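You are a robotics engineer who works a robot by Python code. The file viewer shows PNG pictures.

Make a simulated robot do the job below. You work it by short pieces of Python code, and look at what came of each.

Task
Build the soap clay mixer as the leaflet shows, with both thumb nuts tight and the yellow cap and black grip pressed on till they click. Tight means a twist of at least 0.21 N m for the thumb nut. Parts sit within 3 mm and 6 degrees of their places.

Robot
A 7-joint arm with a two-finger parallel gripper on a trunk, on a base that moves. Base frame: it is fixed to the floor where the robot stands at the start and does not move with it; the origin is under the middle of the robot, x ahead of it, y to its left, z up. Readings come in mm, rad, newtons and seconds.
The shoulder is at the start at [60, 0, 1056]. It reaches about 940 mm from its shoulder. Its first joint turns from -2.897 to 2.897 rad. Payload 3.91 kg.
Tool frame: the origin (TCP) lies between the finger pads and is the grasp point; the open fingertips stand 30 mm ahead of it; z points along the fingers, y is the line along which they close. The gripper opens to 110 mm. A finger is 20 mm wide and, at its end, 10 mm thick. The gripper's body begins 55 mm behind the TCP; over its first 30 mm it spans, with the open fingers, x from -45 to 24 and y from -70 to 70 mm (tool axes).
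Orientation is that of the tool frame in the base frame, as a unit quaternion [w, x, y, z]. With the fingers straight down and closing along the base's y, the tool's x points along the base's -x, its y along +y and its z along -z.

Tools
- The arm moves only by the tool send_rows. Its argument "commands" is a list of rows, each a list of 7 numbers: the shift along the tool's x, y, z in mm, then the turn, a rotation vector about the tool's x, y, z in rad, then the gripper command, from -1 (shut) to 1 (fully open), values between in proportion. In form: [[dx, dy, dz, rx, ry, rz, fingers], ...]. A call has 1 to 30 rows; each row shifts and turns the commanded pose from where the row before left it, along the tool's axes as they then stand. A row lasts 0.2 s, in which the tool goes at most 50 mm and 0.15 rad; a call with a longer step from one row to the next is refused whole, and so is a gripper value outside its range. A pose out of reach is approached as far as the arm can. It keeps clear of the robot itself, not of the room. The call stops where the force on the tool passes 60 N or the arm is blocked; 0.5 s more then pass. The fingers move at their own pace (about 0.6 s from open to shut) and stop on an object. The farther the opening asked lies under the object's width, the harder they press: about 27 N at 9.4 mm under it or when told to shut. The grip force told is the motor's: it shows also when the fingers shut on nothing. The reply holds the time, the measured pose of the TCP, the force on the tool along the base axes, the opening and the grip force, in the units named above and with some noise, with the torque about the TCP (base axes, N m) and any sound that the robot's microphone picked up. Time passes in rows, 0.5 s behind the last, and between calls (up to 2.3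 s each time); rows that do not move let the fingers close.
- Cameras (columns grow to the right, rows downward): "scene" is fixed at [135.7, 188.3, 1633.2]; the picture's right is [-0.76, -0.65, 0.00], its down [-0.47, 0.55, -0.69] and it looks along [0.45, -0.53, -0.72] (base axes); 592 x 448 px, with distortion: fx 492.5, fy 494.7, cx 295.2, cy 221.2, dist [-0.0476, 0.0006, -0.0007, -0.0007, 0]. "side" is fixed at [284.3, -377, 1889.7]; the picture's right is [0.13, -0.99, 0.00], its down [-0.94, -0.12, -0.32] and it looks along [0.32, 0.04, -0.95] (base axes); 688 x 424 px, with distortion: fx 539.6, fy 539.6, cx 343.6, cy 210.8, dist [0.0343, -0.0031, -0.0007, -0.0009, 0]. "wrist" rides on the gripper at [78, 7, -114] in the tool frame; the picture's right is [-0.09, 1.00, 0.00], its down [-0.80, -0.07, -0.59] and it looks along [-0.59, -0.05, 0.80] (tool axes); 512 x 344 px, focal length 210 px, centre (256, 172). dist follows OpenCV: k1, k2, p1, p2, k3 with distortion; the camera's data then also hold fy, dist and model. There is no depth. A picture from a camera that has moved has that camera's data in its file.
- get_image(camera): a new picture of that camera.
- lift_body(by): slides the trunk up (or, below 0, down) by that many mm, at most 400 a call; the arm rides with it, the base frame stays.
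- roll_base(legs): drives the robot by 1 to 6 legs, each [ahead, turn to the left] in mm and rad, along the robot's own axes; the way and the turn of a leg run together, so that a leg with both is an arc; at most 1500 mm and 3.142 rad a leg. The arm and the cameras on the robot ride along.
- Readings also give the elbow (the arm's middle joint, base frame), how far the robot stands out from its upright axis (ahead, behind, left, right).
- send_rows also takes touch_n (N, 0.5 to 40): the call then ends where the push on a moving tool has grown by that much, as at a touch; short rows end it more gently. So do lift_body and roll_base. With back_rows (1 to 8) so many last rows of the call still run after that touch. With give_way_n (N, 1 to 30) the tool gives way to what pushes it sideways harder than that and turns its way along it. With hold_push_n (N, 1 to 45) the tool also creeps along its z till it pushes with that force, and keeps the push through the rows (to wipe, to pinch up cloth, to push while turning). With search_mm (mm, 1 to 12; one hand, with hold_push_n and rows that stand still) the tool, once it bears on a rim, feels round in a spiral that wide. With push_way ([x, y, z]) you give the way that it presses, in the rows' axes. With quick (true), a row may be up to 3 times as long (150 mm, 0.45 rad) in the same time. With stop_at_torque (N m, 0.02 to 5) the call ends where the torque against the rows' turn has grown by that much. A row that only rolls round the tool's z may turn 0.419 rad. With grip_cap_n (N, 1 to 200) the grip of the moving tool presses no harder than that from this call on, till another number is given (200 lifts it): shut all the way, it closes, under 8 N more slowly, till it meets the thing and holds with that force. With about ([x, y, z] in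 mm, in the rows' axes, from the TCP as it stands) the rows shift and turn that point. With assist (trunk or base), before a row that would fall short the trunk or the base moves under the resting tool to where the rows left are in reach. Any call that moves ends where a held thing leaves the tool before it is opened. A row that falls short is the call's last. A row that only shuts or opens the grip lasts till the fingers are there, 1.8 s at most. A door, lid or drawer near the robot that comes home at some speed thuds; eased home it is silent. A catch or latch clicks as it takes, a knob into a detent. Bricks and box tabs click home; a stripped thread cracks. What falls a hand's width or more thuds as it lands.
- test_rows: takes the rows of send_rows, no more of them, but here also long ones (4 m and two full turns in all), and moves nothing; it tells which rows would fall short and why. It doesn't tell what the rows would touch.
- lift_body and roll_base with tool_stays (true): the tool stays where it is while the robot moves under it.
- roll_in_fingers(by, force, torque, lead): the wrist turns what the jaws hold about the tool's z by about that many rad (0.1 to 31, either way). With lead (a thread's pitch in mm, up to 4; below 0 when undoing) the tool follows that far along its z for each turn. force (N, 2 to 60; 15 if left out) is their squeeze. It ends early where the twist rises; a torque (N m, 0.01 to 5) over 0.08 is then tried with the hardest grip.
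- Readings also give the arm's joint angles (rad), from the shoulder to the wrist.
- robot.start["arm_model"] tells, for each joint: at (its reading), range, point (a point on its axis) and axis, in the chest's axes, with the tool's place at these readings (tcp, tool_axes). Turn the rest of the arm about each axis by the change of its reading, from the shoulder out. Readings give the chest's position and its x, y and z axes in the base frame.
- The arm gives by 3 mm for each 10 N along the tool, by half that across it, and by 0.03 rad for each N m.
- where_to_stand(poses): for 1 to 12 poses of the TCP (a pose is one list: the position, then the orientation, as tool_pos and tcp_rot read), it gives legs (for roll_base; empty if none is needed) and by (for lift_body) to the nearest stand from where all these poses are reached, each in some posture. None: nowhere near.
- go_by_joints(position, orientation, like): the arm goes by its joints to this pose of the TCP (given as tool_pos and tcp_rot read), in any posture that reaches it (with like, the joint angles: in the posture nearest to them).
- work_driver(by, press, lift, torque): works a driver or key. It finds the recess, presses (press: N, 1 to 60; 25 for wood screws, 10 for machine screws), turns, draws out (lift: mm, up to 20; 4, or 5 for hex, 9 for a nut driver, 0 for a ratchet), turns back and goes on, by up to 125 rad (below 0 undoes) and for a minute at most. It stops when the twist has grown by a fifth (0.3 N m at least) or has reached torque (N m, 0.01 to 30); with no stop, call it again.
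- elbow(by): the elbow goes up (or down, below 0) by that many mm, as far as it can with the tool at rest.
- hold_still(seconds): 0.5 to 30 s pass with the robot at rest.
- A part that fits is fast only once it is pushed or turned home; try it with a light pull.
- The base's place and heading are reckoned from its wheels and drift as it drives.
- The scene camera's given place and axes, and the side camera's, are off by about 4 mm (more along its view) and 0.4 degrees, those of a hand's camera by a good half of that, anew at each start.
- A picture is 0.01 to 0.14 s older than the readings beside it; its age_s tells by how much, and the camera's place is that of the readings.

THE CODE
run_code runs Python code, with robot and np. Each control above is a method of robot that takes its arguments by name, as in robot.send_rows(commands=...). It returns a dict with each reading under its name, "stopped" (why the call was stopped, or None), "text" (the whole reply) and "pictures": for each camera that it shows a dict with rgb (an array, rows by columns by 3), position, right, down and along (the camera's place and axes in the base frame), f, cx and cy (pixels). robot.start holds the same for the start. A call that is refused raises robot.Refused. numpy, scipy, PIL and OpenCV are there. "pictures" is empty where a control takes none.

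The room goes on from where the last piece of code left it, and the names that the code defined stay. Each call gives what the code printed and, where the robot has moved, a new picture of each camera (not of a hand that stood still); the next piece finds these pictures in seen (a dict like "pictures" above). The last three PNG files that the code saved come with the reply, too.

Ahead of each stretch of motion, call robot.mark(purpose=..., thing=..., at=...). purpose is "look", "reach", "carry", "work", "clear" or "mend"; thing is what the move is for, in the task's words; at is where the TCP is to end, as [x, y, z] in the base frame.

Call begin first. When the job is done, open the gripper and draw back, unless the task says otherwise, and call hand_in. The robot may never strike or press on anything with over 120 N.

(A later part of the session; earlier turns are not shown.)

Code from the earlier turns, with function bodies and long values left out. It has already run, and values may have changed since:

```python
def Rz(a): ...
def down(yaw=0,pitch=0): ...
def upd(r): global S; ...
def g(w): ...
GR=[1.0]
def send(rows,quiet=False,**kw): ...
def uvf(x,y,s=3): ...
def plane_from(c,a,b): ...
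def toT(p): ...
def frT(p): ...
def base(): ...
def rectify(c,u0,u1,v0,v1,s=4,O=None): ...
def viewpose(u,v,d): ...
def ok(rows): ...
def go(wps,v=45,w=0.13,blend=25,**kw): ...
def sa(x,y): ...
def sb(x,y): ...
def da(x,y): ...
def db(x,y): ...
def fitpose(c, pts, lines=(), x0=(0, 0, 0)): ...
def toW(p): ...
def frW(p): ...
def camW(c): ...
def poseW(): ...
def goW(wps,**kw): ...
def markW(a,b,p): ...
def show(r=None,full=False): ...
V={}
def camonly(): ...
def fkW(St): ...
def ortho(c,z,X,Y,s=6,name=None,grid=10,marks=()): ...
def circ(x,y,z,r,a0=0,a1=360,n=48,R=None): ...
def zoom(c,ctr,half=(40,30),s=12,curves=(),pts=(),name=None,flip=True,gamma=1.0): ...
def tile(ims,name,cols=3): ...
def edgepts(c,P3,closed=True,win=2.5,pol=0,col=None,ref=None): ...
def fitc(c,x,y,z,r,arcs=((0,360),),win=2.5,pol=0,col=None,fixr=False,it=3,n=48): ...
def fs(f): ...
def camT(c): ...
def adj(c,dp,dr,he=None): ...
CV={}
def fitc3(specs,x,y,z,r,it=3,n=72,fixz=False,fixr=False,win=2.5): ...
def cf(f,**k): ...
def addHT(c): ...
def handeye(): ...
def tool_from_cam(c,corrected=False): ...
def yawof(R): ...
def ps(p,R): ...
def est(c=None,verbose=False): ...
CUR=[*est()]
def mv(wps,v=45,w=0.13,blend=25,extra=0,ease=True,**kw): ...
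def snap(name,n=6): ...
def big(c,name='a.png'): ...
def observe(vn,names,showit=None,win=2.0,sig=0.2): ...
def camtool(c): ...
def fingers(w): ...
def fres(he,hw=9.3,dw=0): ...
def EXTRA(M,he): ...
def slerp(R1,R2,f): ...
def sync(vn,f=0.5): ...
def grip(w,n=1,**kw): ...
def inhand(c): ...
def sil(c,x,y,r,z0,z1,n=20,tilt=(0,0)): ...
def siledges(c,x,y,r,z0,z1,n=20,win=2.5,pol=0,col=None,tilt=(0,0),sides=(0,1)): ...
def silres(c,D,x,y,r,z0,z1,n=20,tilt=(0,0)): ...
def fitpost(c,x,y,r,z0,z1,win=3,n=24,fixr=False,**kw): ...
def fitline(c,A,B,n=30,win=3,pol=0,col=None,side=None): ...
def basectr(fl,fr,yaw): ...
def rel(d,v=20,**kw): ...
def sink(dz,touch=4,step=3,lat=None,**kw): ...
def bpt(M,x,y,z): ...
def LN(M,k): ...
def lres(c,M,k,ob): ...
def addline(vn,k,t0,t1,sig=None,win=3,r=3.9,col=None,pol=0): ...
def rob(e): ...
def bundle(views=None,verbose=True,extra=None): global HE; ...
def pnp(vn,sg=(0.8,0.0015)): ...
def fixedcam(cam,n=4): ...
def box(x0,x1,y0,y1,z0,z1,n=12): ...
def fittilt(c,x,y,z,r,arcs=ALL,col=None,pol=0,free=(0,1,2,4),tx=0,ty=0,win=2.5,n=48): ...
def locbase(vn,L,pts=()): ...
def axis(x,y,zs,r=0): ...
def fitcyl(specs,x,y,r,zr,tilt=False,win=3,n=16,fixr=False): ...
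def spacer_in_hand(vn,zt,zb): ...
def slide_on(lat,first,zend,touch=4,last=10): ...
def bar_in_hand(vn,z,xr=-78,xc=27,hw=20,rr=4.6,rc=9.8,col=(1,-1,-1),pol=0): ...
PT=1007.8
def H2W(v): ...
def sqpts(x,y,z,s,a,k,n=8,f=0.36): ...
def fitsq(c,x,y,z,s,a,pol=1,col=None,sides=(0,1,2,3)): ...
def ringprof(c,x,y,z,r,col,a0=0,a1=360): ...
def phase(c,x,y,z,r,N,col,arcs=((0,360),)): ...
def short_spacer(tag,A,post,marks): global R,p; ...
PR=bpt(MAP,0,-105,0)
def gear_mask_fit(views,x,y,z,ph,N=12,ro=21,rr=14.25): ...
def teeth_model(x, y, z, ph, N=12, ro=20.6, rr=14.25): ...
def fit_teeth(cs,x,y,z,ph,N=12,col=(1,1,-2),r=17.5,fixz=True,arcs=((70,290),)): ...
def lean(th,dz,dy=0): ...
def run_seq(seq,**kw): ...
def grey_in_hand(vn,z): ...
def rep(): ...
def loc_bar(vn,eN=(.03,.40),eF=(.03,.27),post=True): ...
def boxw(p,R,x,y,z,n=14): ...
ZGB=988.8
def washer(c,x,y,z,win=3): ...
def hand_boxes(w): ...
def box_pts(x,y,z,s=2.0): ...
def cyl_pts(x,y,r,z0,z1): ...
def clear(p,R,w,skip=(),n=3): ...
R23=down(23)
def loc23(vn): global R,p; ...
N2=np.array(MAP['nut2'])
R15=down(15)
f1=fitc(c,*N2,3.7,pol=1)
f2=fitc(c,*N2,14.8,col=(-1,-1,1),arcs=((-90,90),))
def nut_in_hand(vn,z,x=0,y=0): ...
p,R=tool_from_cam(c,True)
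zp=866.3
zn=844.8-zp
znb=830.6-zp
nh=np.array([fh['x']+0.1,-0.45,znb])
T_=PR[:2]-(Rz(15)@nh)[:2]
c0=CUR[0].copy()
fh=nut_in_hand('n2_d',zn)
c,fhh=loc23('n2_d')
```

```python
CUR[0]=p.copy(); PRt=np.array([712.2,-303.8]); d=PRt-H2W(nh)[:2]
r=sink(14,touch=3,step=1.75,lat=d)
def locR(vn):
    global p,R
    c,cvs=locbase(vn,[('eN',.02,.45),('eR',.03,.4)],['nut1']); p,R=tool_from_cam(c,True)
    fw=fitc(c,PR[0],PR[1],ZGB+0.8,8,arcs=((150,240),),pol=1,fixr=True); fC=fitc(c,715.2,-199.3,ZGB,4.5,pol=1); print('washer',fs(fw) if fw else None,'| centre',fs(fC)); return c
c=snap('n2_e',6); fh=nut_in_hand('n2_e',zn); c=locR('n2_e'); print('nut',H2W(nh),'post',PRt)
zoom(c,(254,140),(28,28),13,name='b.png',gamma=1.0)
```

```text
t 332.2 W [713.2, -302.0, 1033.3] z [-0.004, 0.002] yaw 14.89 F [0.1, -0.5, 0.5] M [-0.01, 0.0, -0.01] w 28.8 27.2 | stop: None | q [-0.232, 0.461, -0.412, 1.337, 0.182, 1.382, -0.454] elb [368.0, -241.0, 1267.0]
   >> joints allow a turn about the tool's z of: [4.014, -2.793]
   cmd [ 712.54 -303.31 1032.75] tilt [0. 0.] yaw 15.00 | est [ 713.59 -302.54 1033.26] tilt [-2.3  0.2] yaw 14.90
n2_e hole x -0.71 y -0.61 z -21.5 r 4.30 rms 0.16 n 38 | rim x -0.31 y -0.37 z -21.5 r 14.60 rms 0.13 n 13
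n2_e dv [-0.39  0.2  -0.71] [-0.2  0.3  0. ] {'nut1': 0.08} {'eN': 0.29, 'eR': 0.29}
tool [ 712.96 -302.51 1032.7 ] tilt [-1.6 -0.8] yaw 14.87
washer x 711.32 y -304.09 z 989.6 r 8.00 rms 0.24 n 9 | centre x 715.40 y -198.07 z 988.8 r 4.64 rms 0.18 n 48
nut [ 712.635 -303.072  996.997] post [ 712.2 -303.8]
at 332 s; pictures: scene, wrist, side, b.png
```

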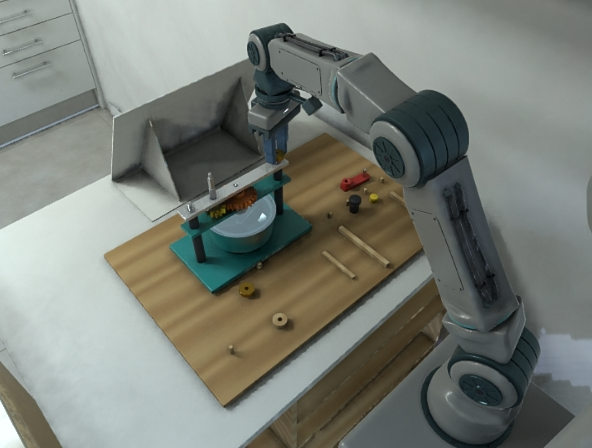

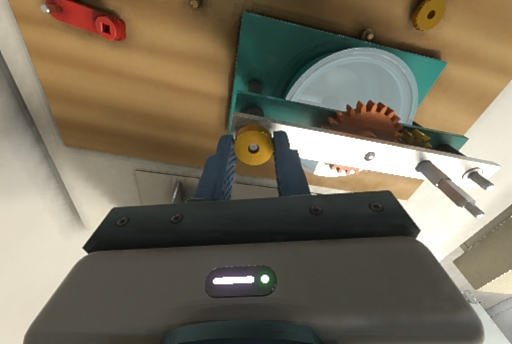

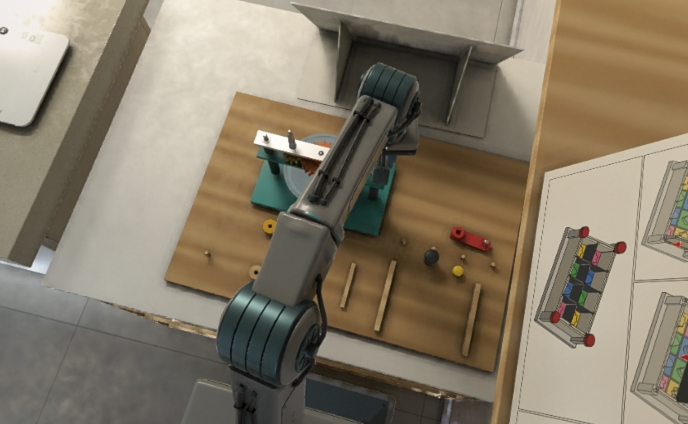

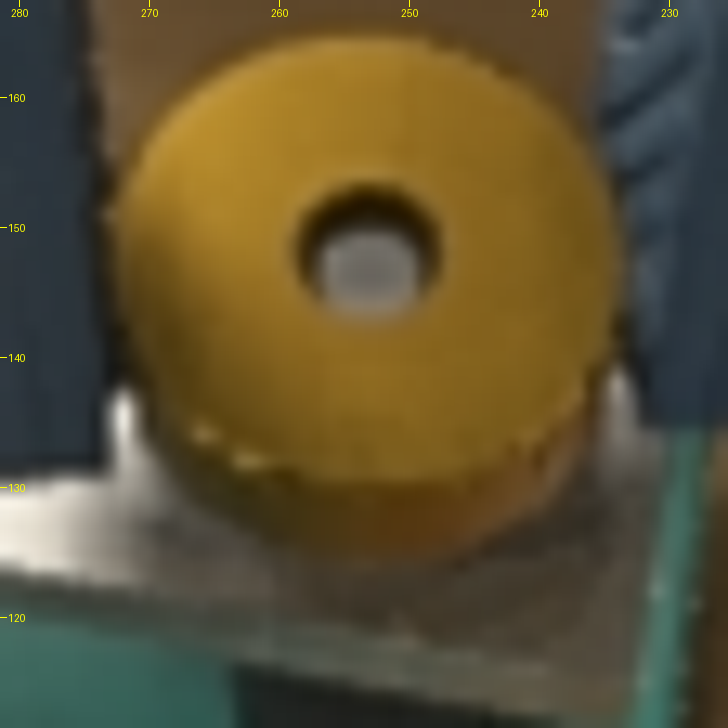

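```python
r=sink(9,touch=3,step=1.5)
c=snap('n2_f',6); fh=nut_in_hand('n2_f',zn); c=locR('n2_f'); print('nut',H2W(nh),'post',PRt)
print(r['text'][-400:])
sc_=fixedcam('scene'); tile([zoom(c,(254,143),(28,28),12),zoom(sc_,(276,158),(22,18),18,flip=False)],'a.png',2)
```

```text
t 333.4 W [713.7, -302.9, 1030.2] z [-0.004, 0.002] yaw 14.89 F [0.9, 0.2, 0.2] M [-0.02, -0.01, -0.02] w 28.8 27.2 | stop: stopped in row 3: the force on the tool changed by as much as was asked; the commanded pose now lies on the row's line, as far along as the tool got | q [-0.232, 0.463, -0.412, 1.342, 0.182, 1.377, -0.454] elb [369.0, -244.0, 1265.0]
   >> joints allow a turn about the tool's z of: [4.014, -2.793] / stopped in row 3: the force on the tool changed by as much as was asked; the commanded pose now lies on the row's line, as far along as the tool got
   cmd [ 712.54 -303.31 1023.75] tilt [0. 0.] yaw 15.00 | est [ 713.78 -303.05 1030.28] tilt [-3.  -0.1] yaw 14.87
n2_f hole x -0.73 y -0.55 z -21.5 r 4.42 rms 0.07 n 48 | rim x -0.44 y -0.49 z -21.5 r 14.60 rms 0.02 n 13
n2_f dv [-0.41  0.35 -0.46] [0.1 0.4 0.2] {'nut1': 0.05} {'eN': 0.11, 'eR': 0.17}
tool [ 713.1  -302.62 1029.81] tilt [-2. -1.] yaw 14.84
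washer None | centre x 715.32 y -198.04 z 988.8 r 4.51 rms 0.16 n 48
nut [ 712.756 -303.195  994.116] post [ 712.2 -303.8]
unk travel left (down, up): [-387.0, 223.0]
robot x, y, heading: [388.5, -346.1, 0.038]
stands out: [652.0, 250.0, 258.0, 258.0]
chest position: [393.5, -345.7, 942.8]
chest axes: [[0.9993, 0.0376, 0.0], [-0.0376, 0.9993, -0.0001], [0.0, 0.0001, 1.0]]
stopped in row 3: the force on the tool changed by as much as was asked; the commanded pose now lies on the row's line, as far along as the tool got
at 333 s; pictures: scene, wrist, side, a.png
```

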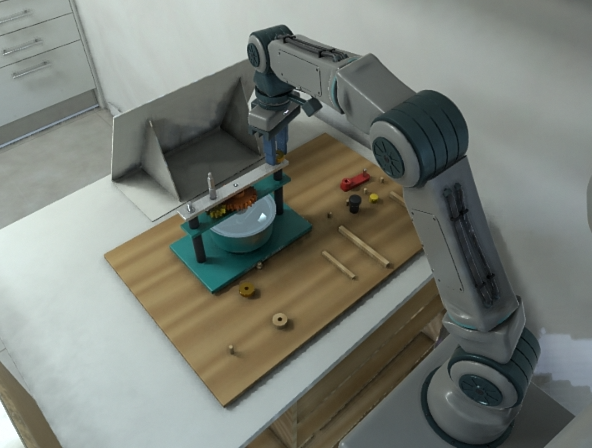

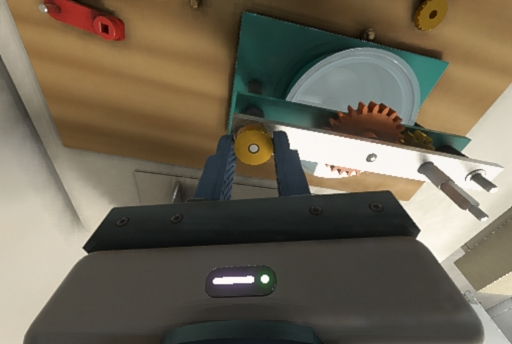

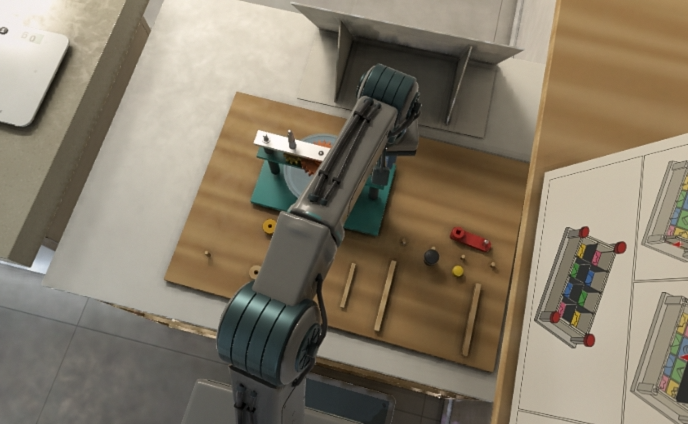

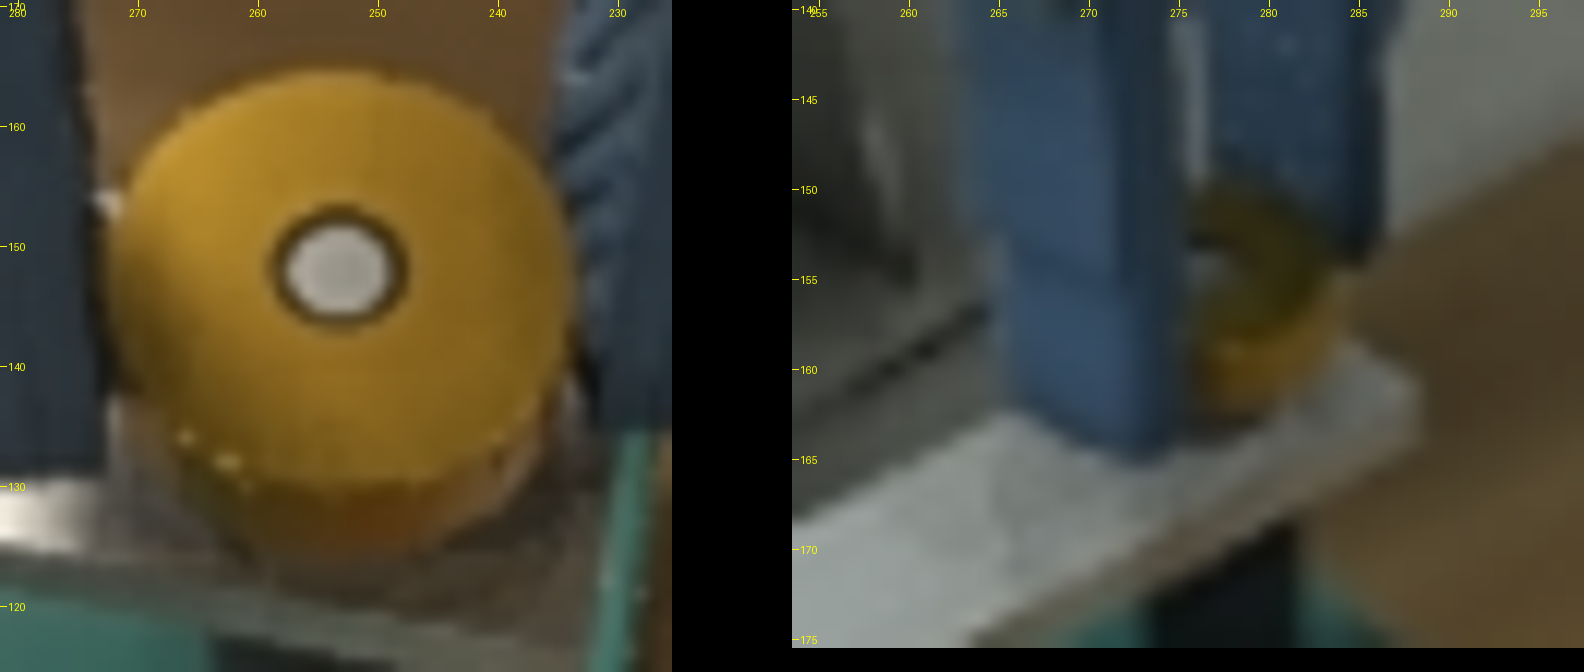

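```python
markW('work','thumb nut',[713,-303,1026])
r=upd(robot.roll_in_fingers(by=23,force=15,torque=0.30,lead=1.25)); print(r['text']); show(r)
CUR[:]=est(); GR[0]=g(r['grip_width']); print(ps(*CUR))
c=snap('n2_g',6); big(c,'a.png')
sc_=fixedcam('scene'); tile([zoom(c,(254,148),(30,28),12),zoom(sc_,(276,158),(22,18),18,flip=False)],'b.png',2)
```

```text
t: 392.6
tool_pos: [996.4, -346.9, 1026.1]
tcp_rot: [0.0, 0.993, -0.116, 0.002]
ft_force: [0.0, -0.3, 0.4]
mean force: [-0.08, -0.15, -0.03]
moment: [-0.03, -0.04, 0.0]
grip_width: 45.1
grip_force: 0.0
joint angles: [-0.56, 0.593, -0.977, 1.363, 0.487, 1.431, 3.011]
elbow: [659.5, -240.2, 1246.2]
trunk travel left (down, up): [-387.0, 223.0]
robot x, y, heading: [388.5, -346.1, 0.038]
stands out: [702.0, 250.0, 258.0, 258.0]
chest position: [393.6, -345.7, 943.1]
chest axes: [[0.9993, 0.0377, -0.0001], [-0.0377, 0.9993, -0.0001], [0.0001, 0.0001, 1.0]]
fingers rolled: 19.373
strokes: 7
t 392.6 W [712.2, -303.6, 1026.1] z [0.004, -0.001] yaw 163.51 F [-0.0, -0.3, 0.4] M [-0.03, -0.04, 0.0] w 45.1 0.0 | stop: None | q [-0.56, 0.593, -0.977, 1.363, 0.487, 1.431, 3.011] elb [382.0, -178.0, 1246.0]
   >> mean force: [-0.08, -0.15, -0.03] / fingers rolled: 19.373 / strokes: 7
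[ 711.81 -304.24 1026.75] tilt [ 3.5 -0.9] yaw 163.61
at 393 s; pictures: scene, wrist, side, a.png, b.png
```

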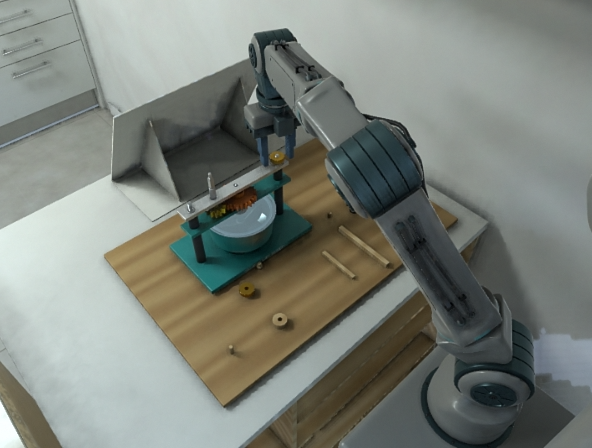

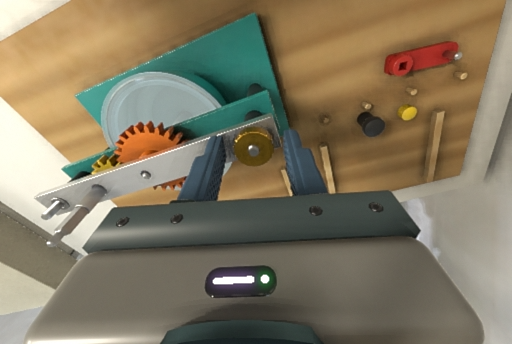

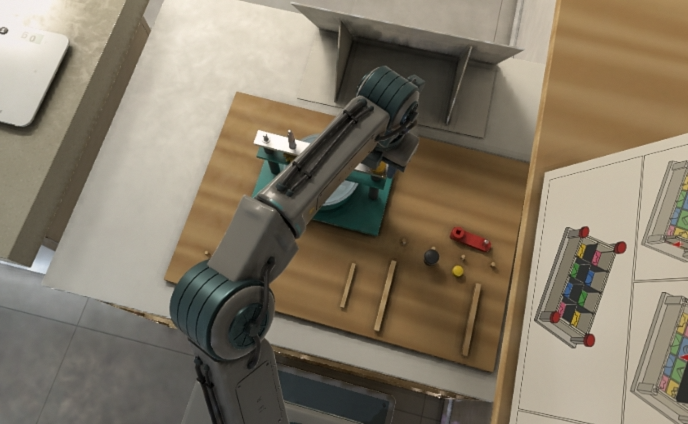

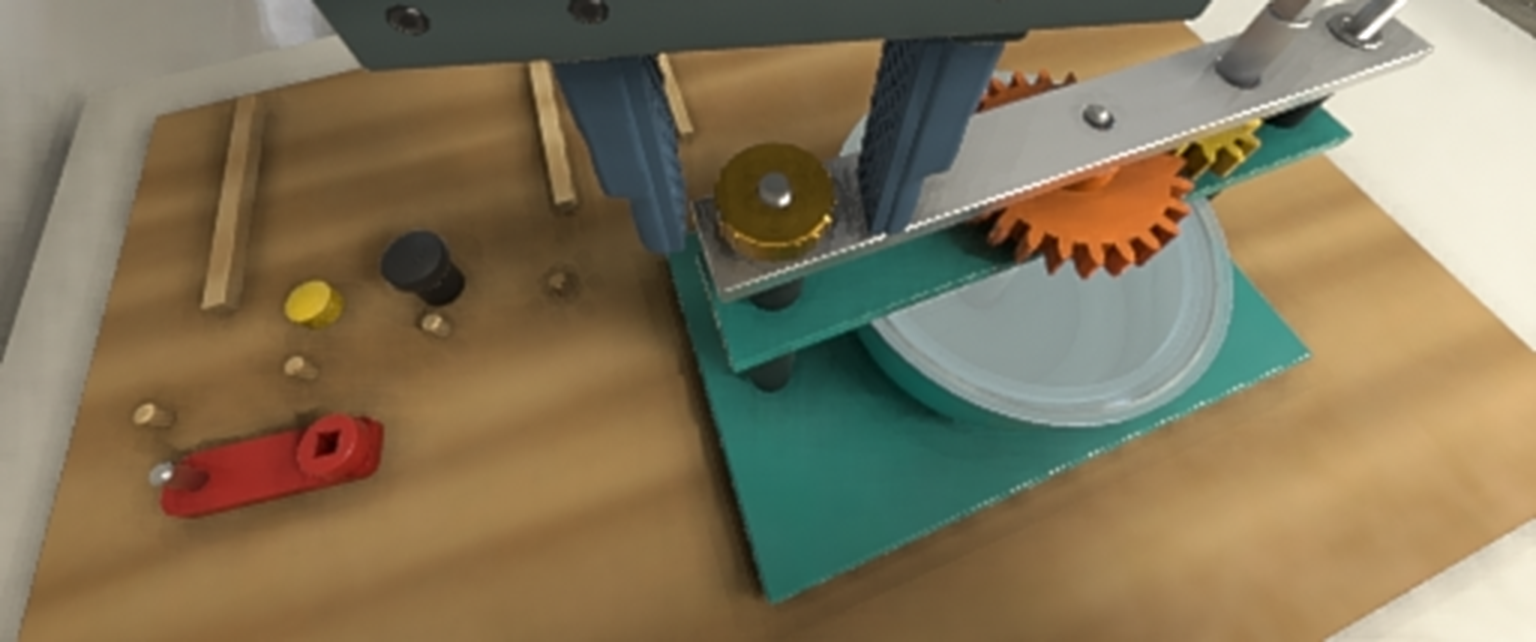

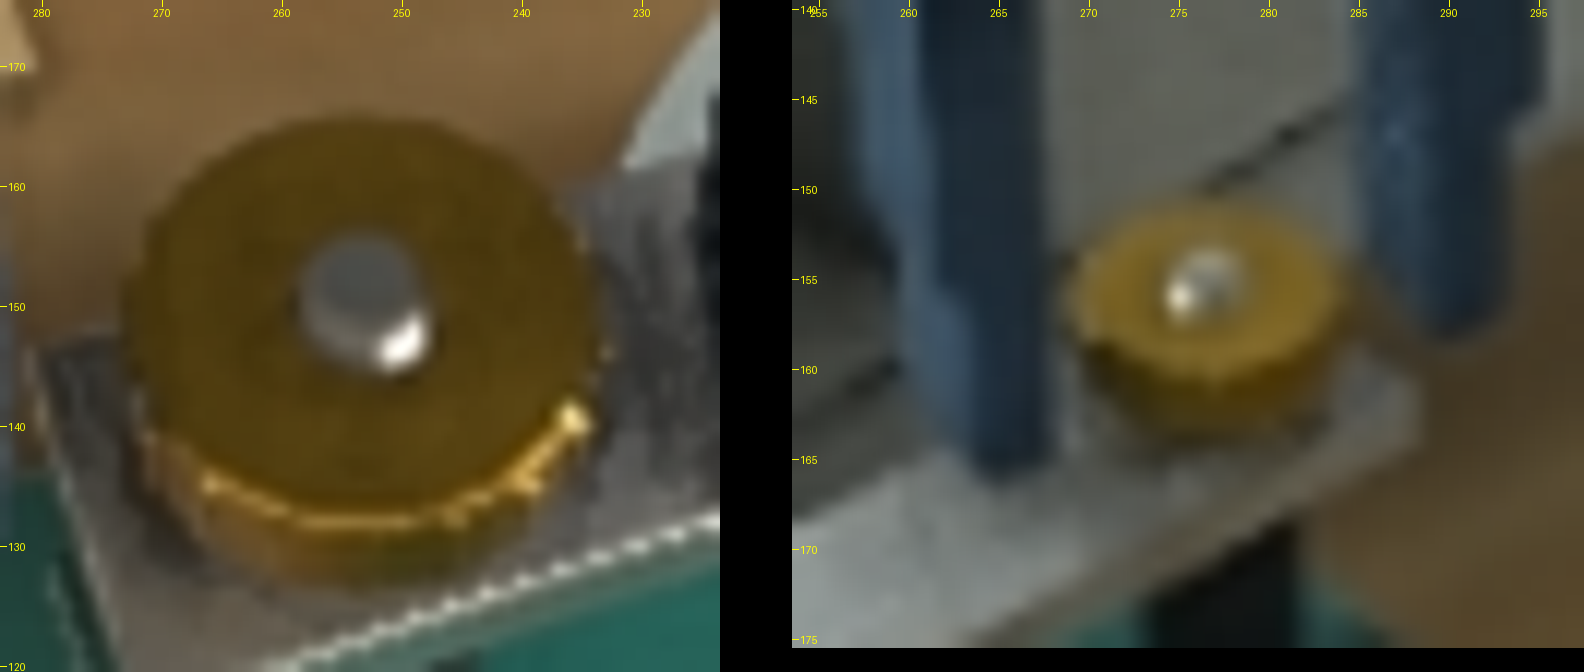

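```python
print({k:v for k,v in r.items() if k not in('pictures','text')})
for it in range(2):
    addline('n2_g','eF',.03,.3,col=(1,-1,-1)); addline('n2_g','eR',.65,.97,col=(1,-1,-1)); c=pnp('n2_g')
p,R=tool_from_cam(c,True); print(ps(p,R))
fC=fitc(c,715.3,-198.5,ZGB,4.5,pol=1); print(fs(fC))
def nut_height(c,P,post_uv=None):
    f=fitc(c,P[0],P[1],1004.6,14.6,pol=0,arcs=((0,360),)); print('rim at 1004.6',fs(f)); return f
f=nut_height(c,PRt); f2=fitc(c,PRt[0],PRt[1],PT,3,pol=0); print('post top',fs(f2))
zoom(c,(254,148),(26,24),15,curves=[cf(f),cf(f2)],name='a.png',gamma=0.7)
```

```text
{'stopped': None, 't': 392.6, 'tool_pos': [996.4, -346.9, 1026.1], 'tcp_rot': [0.0, 0.993, -0.116, 0.002], 'ft_force': [0.0, -0.3, 0.4], 'mean force': [-0.08, -0.15, -0.03], 'moment': [-0.03, -0.04, 0.0], 'grip_width': 45.1, 'grip_force': 0.0, 'joint angles': [-0.56, 0.593, -0.977, 1.363, 0.487, 1.431, 3.011], 'elbow': [659.5, -240.2, 1246.2], 'trunk travel left (down, up)': [-387.0, 223.0], 'robot x, y, heading': [388.5, -346.1, 0.038], 'stands out': [702.0, 250.0, 258.0, 258.0], 'chest position': [393.6, -345.7, 943.1], 'chest axes': [[0.9993, 0.0377, -0.0001], [-0.0377, 0.9993, -0.0001], [0.0001, 0.0001, 1.0]], 'fingers rolled': 19.373, 'strokes': 7}
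n2_g dv [0. 0. 0.] [0. 0. 0.] {} {'eF': 0.0, 'eR': 0.0}
n2_g dv [0. 0. 0.] [0. 0. 0.] {} {'eF': 0.0, 'eR': 0.0}
[ 710.53 -304.8  1026.85] tilt [ 2.5 -0.4] yaw 163.68
x 712.96 y -197.89 z 988.8 r 4.71 rms 0.21 n 47
rim at 1004.6 x 709.87 y -303.95 z 1004.6 r 15.08 rms 0.42 n 45
post top x 711.56 y -304.37 z 1007.8 r 3.86 rms 0.48 n 35
at 393 s; pictures: a.png
```

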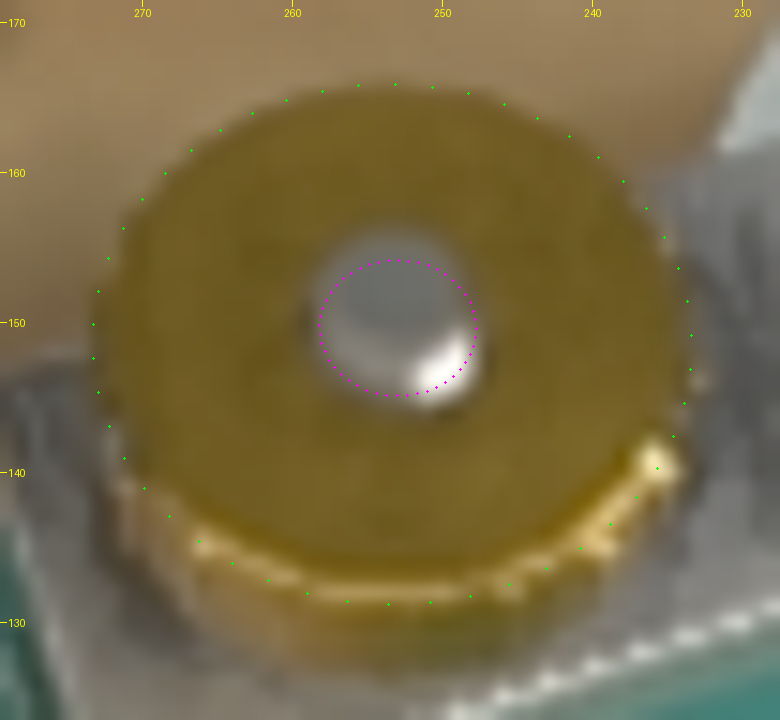

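```python
r=upd(robot.roll_in_fingers(by=8,force=15,torque=0.30,lead=1.25)); print(r['text']); show(r)
CUR[:]=est(); GR[0]=g(r['grip_width']); print(ps(*CUR))
c=snap('n2_h',6)
sc_=fixedcam('scene'); tile([zoom(c,(254,148),(30,28),12,gamma=0.7),zoom(sc_,(276,158),(22,18),18,flip=False)],'b.png',2)
```

```text
t: 429.5
tool_pos: [996.1, -346.0, 1025.4]
tcp_rot: [-0.002, 0.826, 0.563, 0.0]
ft_force: [0.2, -0.6, -0.1]
mean force: [0.11, -0.09, -0.07]
moment: [0.03, -0.01, 0.04]
grip_width: 45.5
grip_force: 0.1
joint angles: [-0.309, 0.476, -0.529, 1.363, 0.239, 1.368, 1.761]
elbow: [647.9, -291.2, 1264.2]
trunk travel left (down, up): [-388.0, 222.0]
robot x, y, heading: [388.5, -346.1, 0.038]
stands out: [664.0, 250.0, 258.0, 258.0]
chest position: [393.6, -345.7, 942.8]
chest axes: [[0.9993, 0.0376, -0.0001], [-0.0376, 0.9993, -0.0001], [0.0001, 0.0001, 1.0]]
fingers rolled: 7.994
strokes: 4
t 429.5 W [711.9, -302.6, 1025.4] z [-0.002, 0.003] yaw -114.61 F [0.2, -0.6, -0.1] M [0.03, -0.01, 0.04] w 45.5 0.1 | stop: None | q [-0.309, 0.476, -0.529, 1.363, 0.239, 1.368, 1.761] elb [367.0, -229.0, 1264.0]
   >> mean force: [0.11, -0.09, -0.07] / fingers rolled: 7.994 / strokes: 4
[ 711.63 -303.28 1025.51] tilt [-1.7  2.4] yaw -114.57
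at 430 s; pictures: scene, wrist, side, b.png
```

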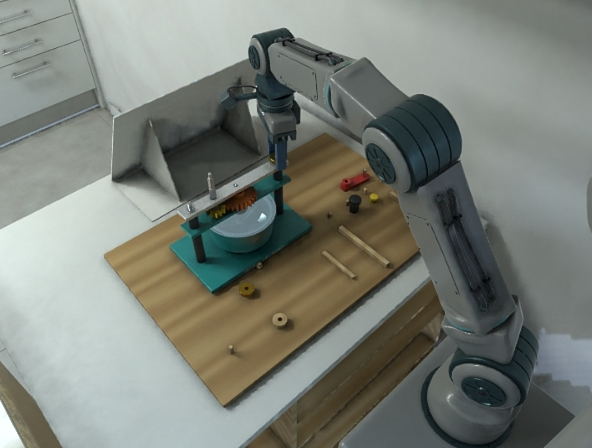

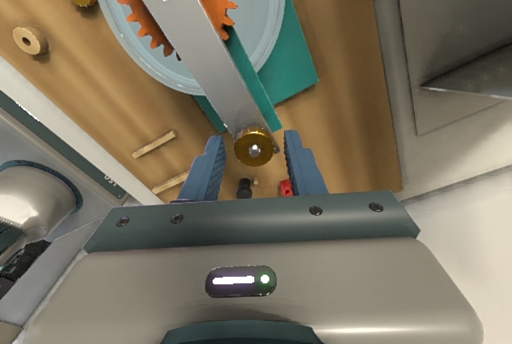

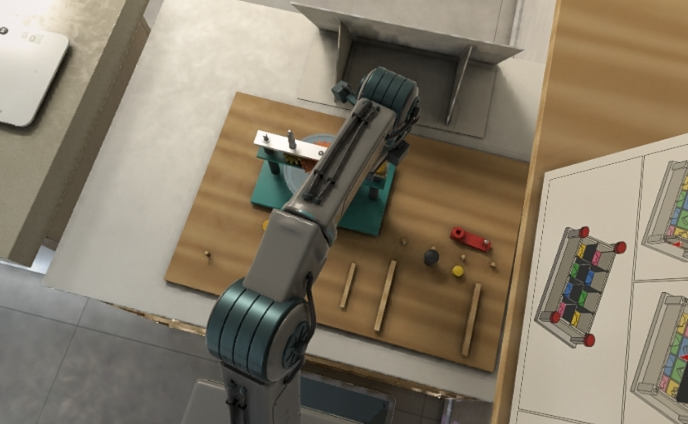

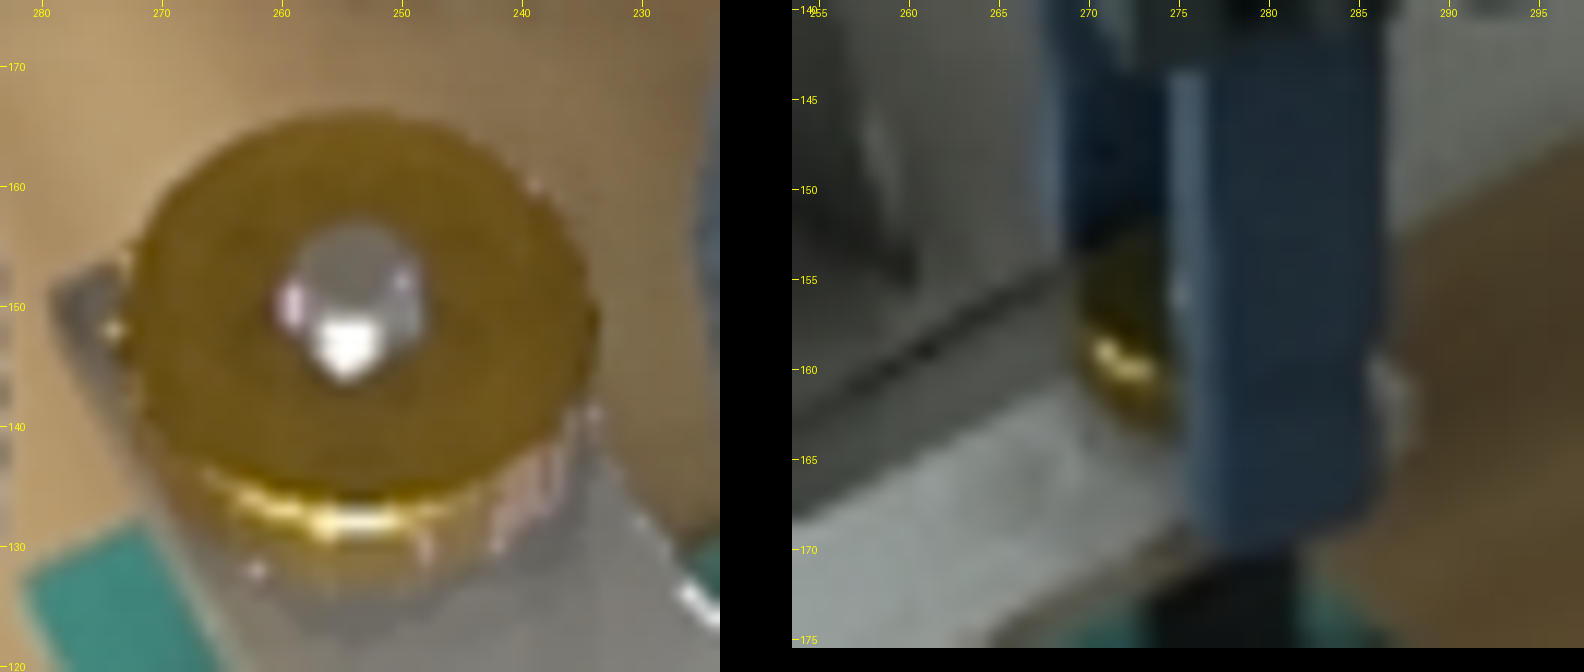

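```python
r=upd(robot.roll_in_fingers(by=6,force=15,torque=0.30,lead=1.25)); print(r['text']); show(r)
CUR[:]=est(); GR[0]=g(r['grip_width']); print(ps(*CUR))
c=snap('n2_i',6)
sc_=fixedcam('scene'); tile([zoom(c,(254,148),(30,28),12,gamma=0.7),zoom(sc_,(276,158),(22,18),18,flip=False)],'b.png',2)
```

```text
t: 458.1
tool_pos: [995.6, -347.3, 1025.0]
tcp_rot: [-0.005, 0.737, 0.676, 0.002]
ft_force: [-0.3, -0.5, 0.5]
mean force: [-0.15, 0.09, 0.19]
moment: [-0.03, 0.02, -0.02]
grip_width: 45.4
grip_force: 0.1
joint angles: [-0.264, 0.469, -0.466, 1.36, 0.216, 1.367, 1.492]
elbow: [649.5, -301.3, 1266.2]
trunk travel left (down, up): [-387.0, 223.0]
robot x, y, heading: [388.5, -346.1, 0.037]
stands out: [662.0, 250.0, 258.0, 258.0]
chest position: [393.5, -345.7, 942.8]
chest axes: [[0.9993, 0.0375, -0.0001], [-0.0375, 0.9993, -0.0001], [0.0001, 0.0001, 1.0]]
fingers rolled: 6.004
strokes: 3
t 458.1 W [711.3, -303.9, 1025.0] z [-0.003, 0.01] yaw -98.11 F [-0.3, -0.5, 0.5] M [-0.03, 0.02, -0.02] w 45.4 0.1 | stop: None | q [-0.264, 0.469, -0.466, 1.36, 0.216, 1.367, 1.492] elb [368.0, -239.0, 1266.0]
   >> mean force: [-0.15, 0.09, 0.19] / fingers rolled: 6.004 / strokes: 3
[ 712.16 -304.31 1024.83] tilt [-3.9  8.7] yaw -98.13
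at 458 s; pictures: scene, wrist, side, b.png
```

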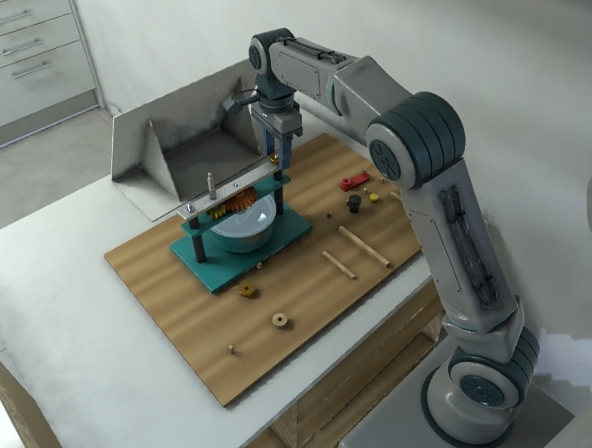

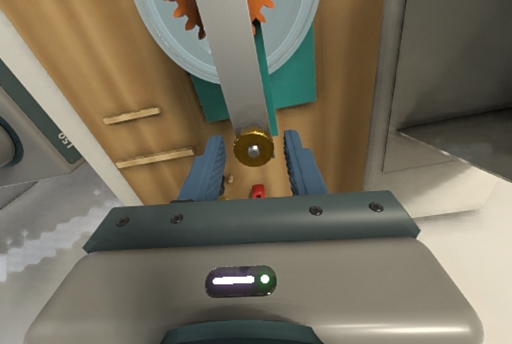

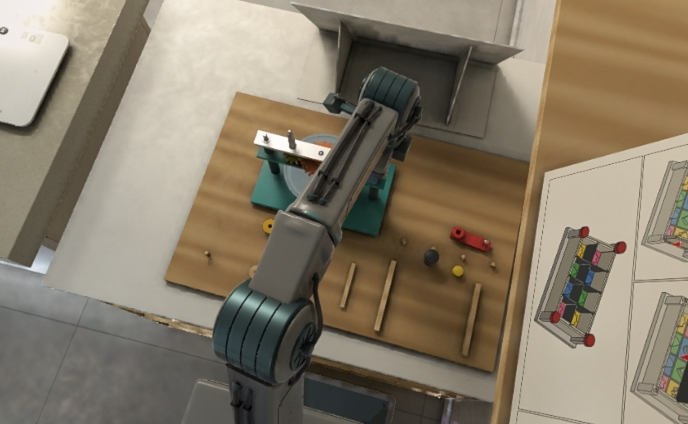

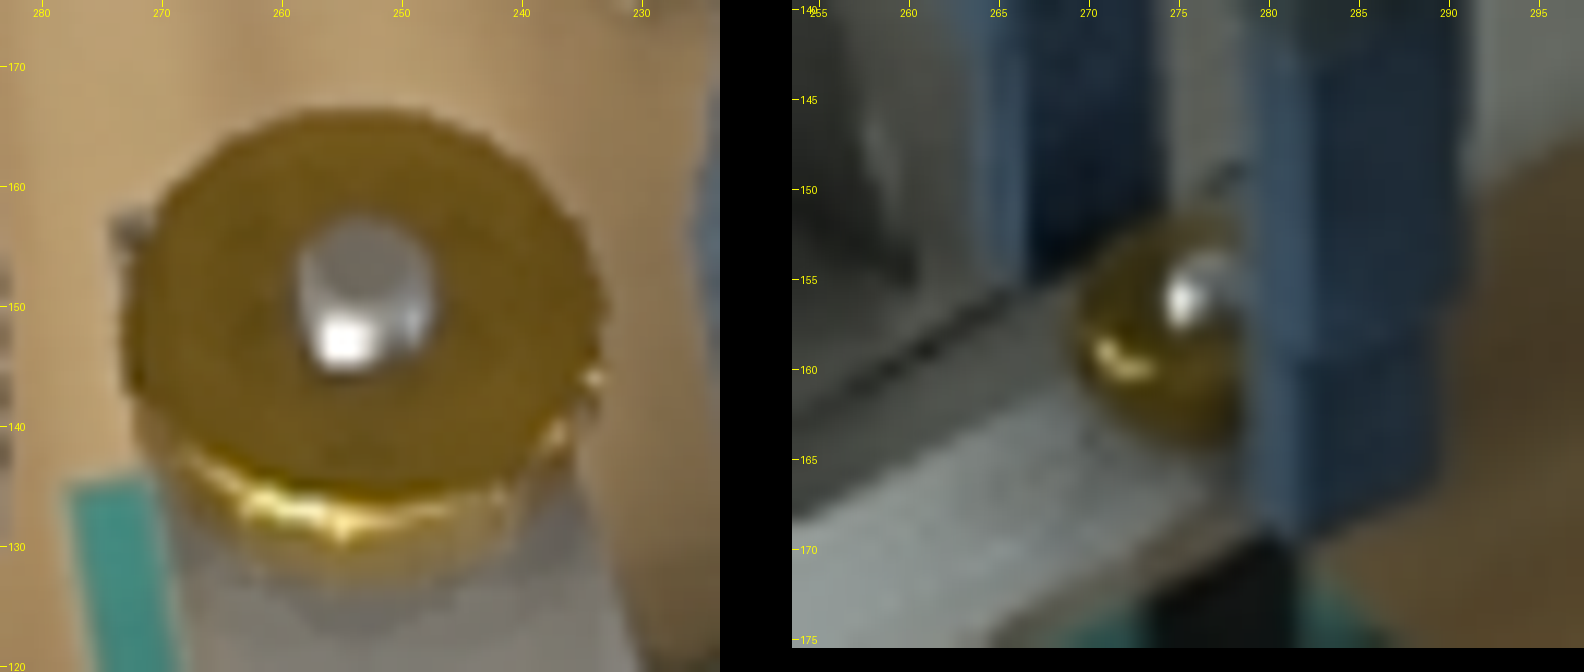

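```python
r=grip(0,1); r=grip(0,1)
c=snap('n2_j',4)
r=send([[0,0,0.005,0,0,0.03,-1]]*12,stop_at_torque=0.30); print(r['moment'],r['stopped'])
c=snap('n2_k',4)
tile([zoom(CV[v],(254,148),(30,28),12,gamma=0.7) for v in('n2_j','n2_k')],'b.png',2)
```

```text
t 458.8 W [711.3, -303.9, 1025.0] z [-0.004, 0.007] yaw -97.95 F [-1.1, 0.4, -0.5] M [0.03, -0.01, 0.02] w 28.9 27.1 | stop: None | q [-0.264, 0.469, -0.466, 1.36, 0.216, 1.367, 1.492] elb [368.0, -239.0, 1266.0]
   >> mean force: [-0.28, -0.03, 0.0] / joints allow a turn about the tool's z of: [2.094, -4.887]
t 459.0 W [711.3, -303.9, 1025.0] z [-0.004, 0.007] yaw -97.95 F [-1.0, 0.3, 0.6] M [0.0, 0.06, 0.01] w 28.9 26.2 | stop: None | q [-0.264, 0.469, -0.466, 1.36, 0.216, 1.368, 1.492] elb [371.0, -236.0, 1265.0]
   >> mean force: [-0.24, 0.22, 0.95] / joints allow a turn about the tool's z of: [2.094, -4.887]
t 462.5 W [711.1, -304.1, 1024.9] z [-0.003, 0.01] yaw -118.48 F [0.0, 0.4, 0.8] M [-0.01, 0.0, 0.15] w 29.1 27.3 | stop: None | q [-0.305, 0.48, -0.532, 1.361, 0.25, 1.372, 1.824] elb [369.0, -231.0, 1263.0]
   >> joints allow a turn about the tool's z of: [1.745, -5.236]
[-0.01, 0.0, 0.15] None
at 462 s; pictures: scene, wrist, side, b.png
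```

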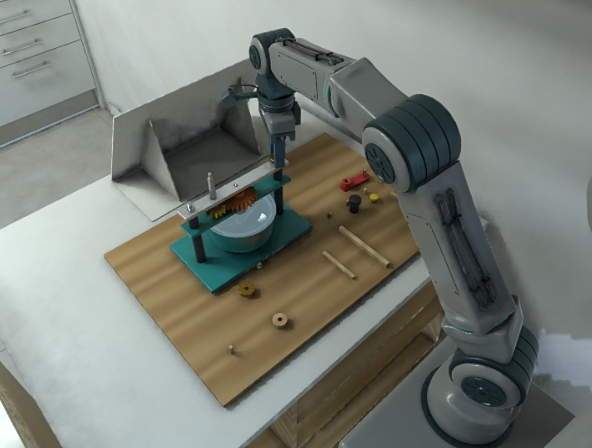

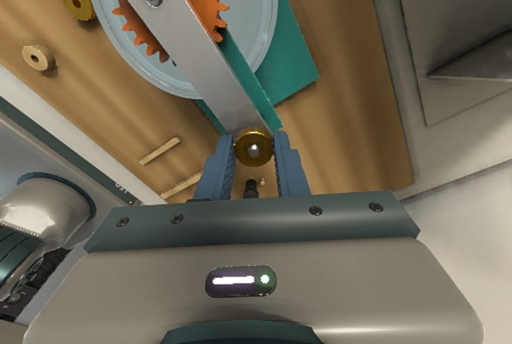

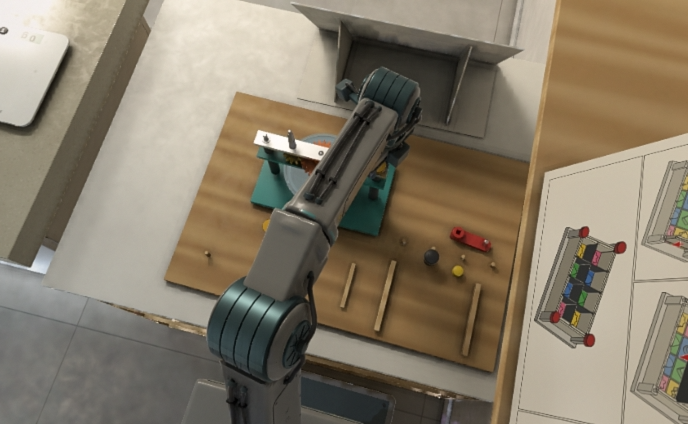

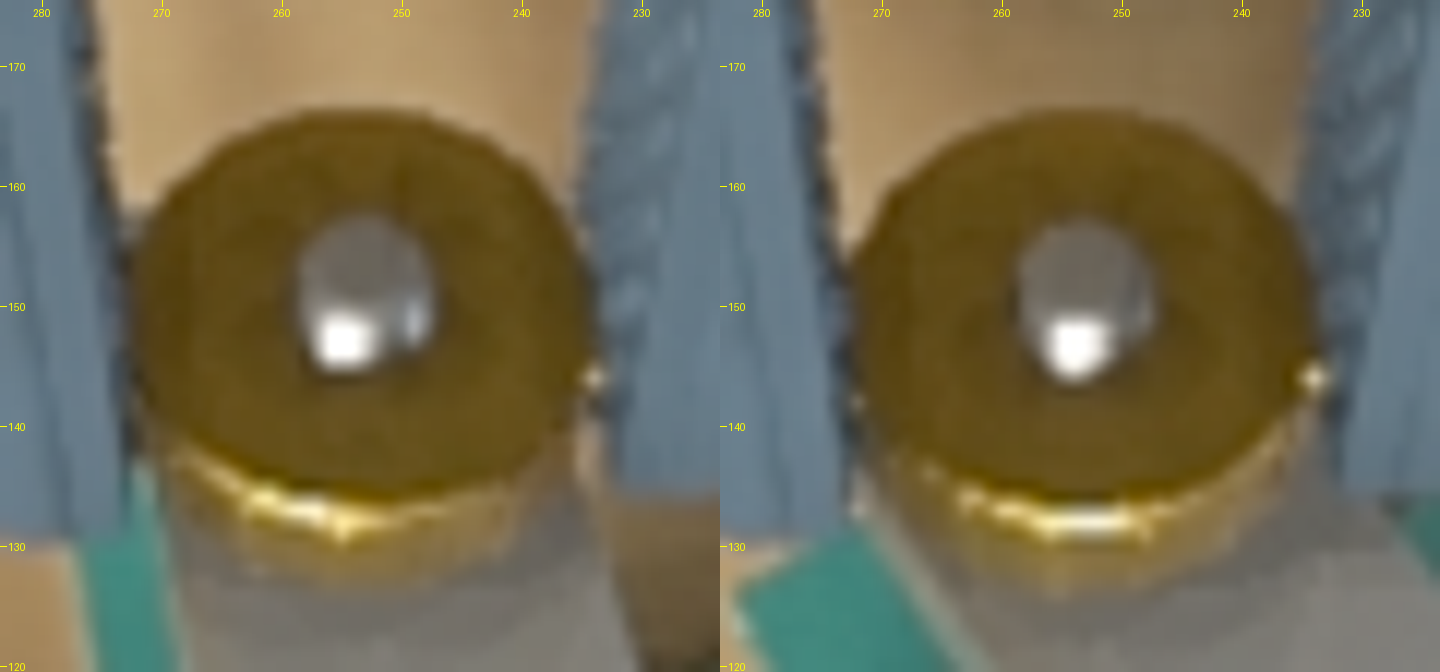

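```python
log=[]
m0=0.15
for k in range(3):
    r=send([[0,0,0.005,0,0,0.03,-1]]*8,stop_at_torque=max(0.06,0.31-m0),quiet=True)
    m0=r['moment'][2]; log.append((round(yawof(poseW()[1]),1),r['moment'],r['ft_force'],r['grip_width'],r['stopped'])); print(log[-1])
    if r['stopped'] or m0>0.27: break
print(r['text'])
c=snap('n2_l',4)
tile([zoom(CV[v],(254,148),(30,28),12,gamma=0.7) for v in('n2_k','n2_l')],'b.png',2)
```

```text
(np.float64(-132.4), [-0.02, 0.03, 0.16], [-1.0, 0.8, -0.4], 28.8, None)
(np.float64(-145.8), [-0.04, -0.04, 0.2], [0.6, 0.3, 0.7], 28.6, None)
(np.float64(-159.7), [-0.01, -0.02, 0.15], [-1.5, -1.1, -0.6], 29.3, None)
t: 469.3
tool_pos: [995.4, -347.4, 1024.7]
tcp_rot: [-0.004, 0.979, 0.203, -0.001]
ft_force: [-1.5, -1.1, -0.6]
moment: [-0.01, -0.02, 0.15]
grip_width: 29.3
grip_force: 26.5
joint angles: [-0.394, 0.506, -0.675, 1.363, 0.321, 1.384, 2.492]
elbow: [655.8, -276.8, 1262.3]
joints allow a turn about the tool's z of: [0.873, -5.934]
trunk travel left (down, up): [-387.0, 223.0]
robot x, y, heading: [388.5, -346.1, 0.038]
stands out: [704.0, 250.0, 258.0, 258.0]
chest position: [393.5, -345.7, 942.8]
chest axes: [[0.9993, 0.0376, 0.0], [-0.0376, 0.9993, -0.0001], [0.0, 0.0001, 1.0]]
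at 469 s; pictures: scene, wrist, side, b.png
```

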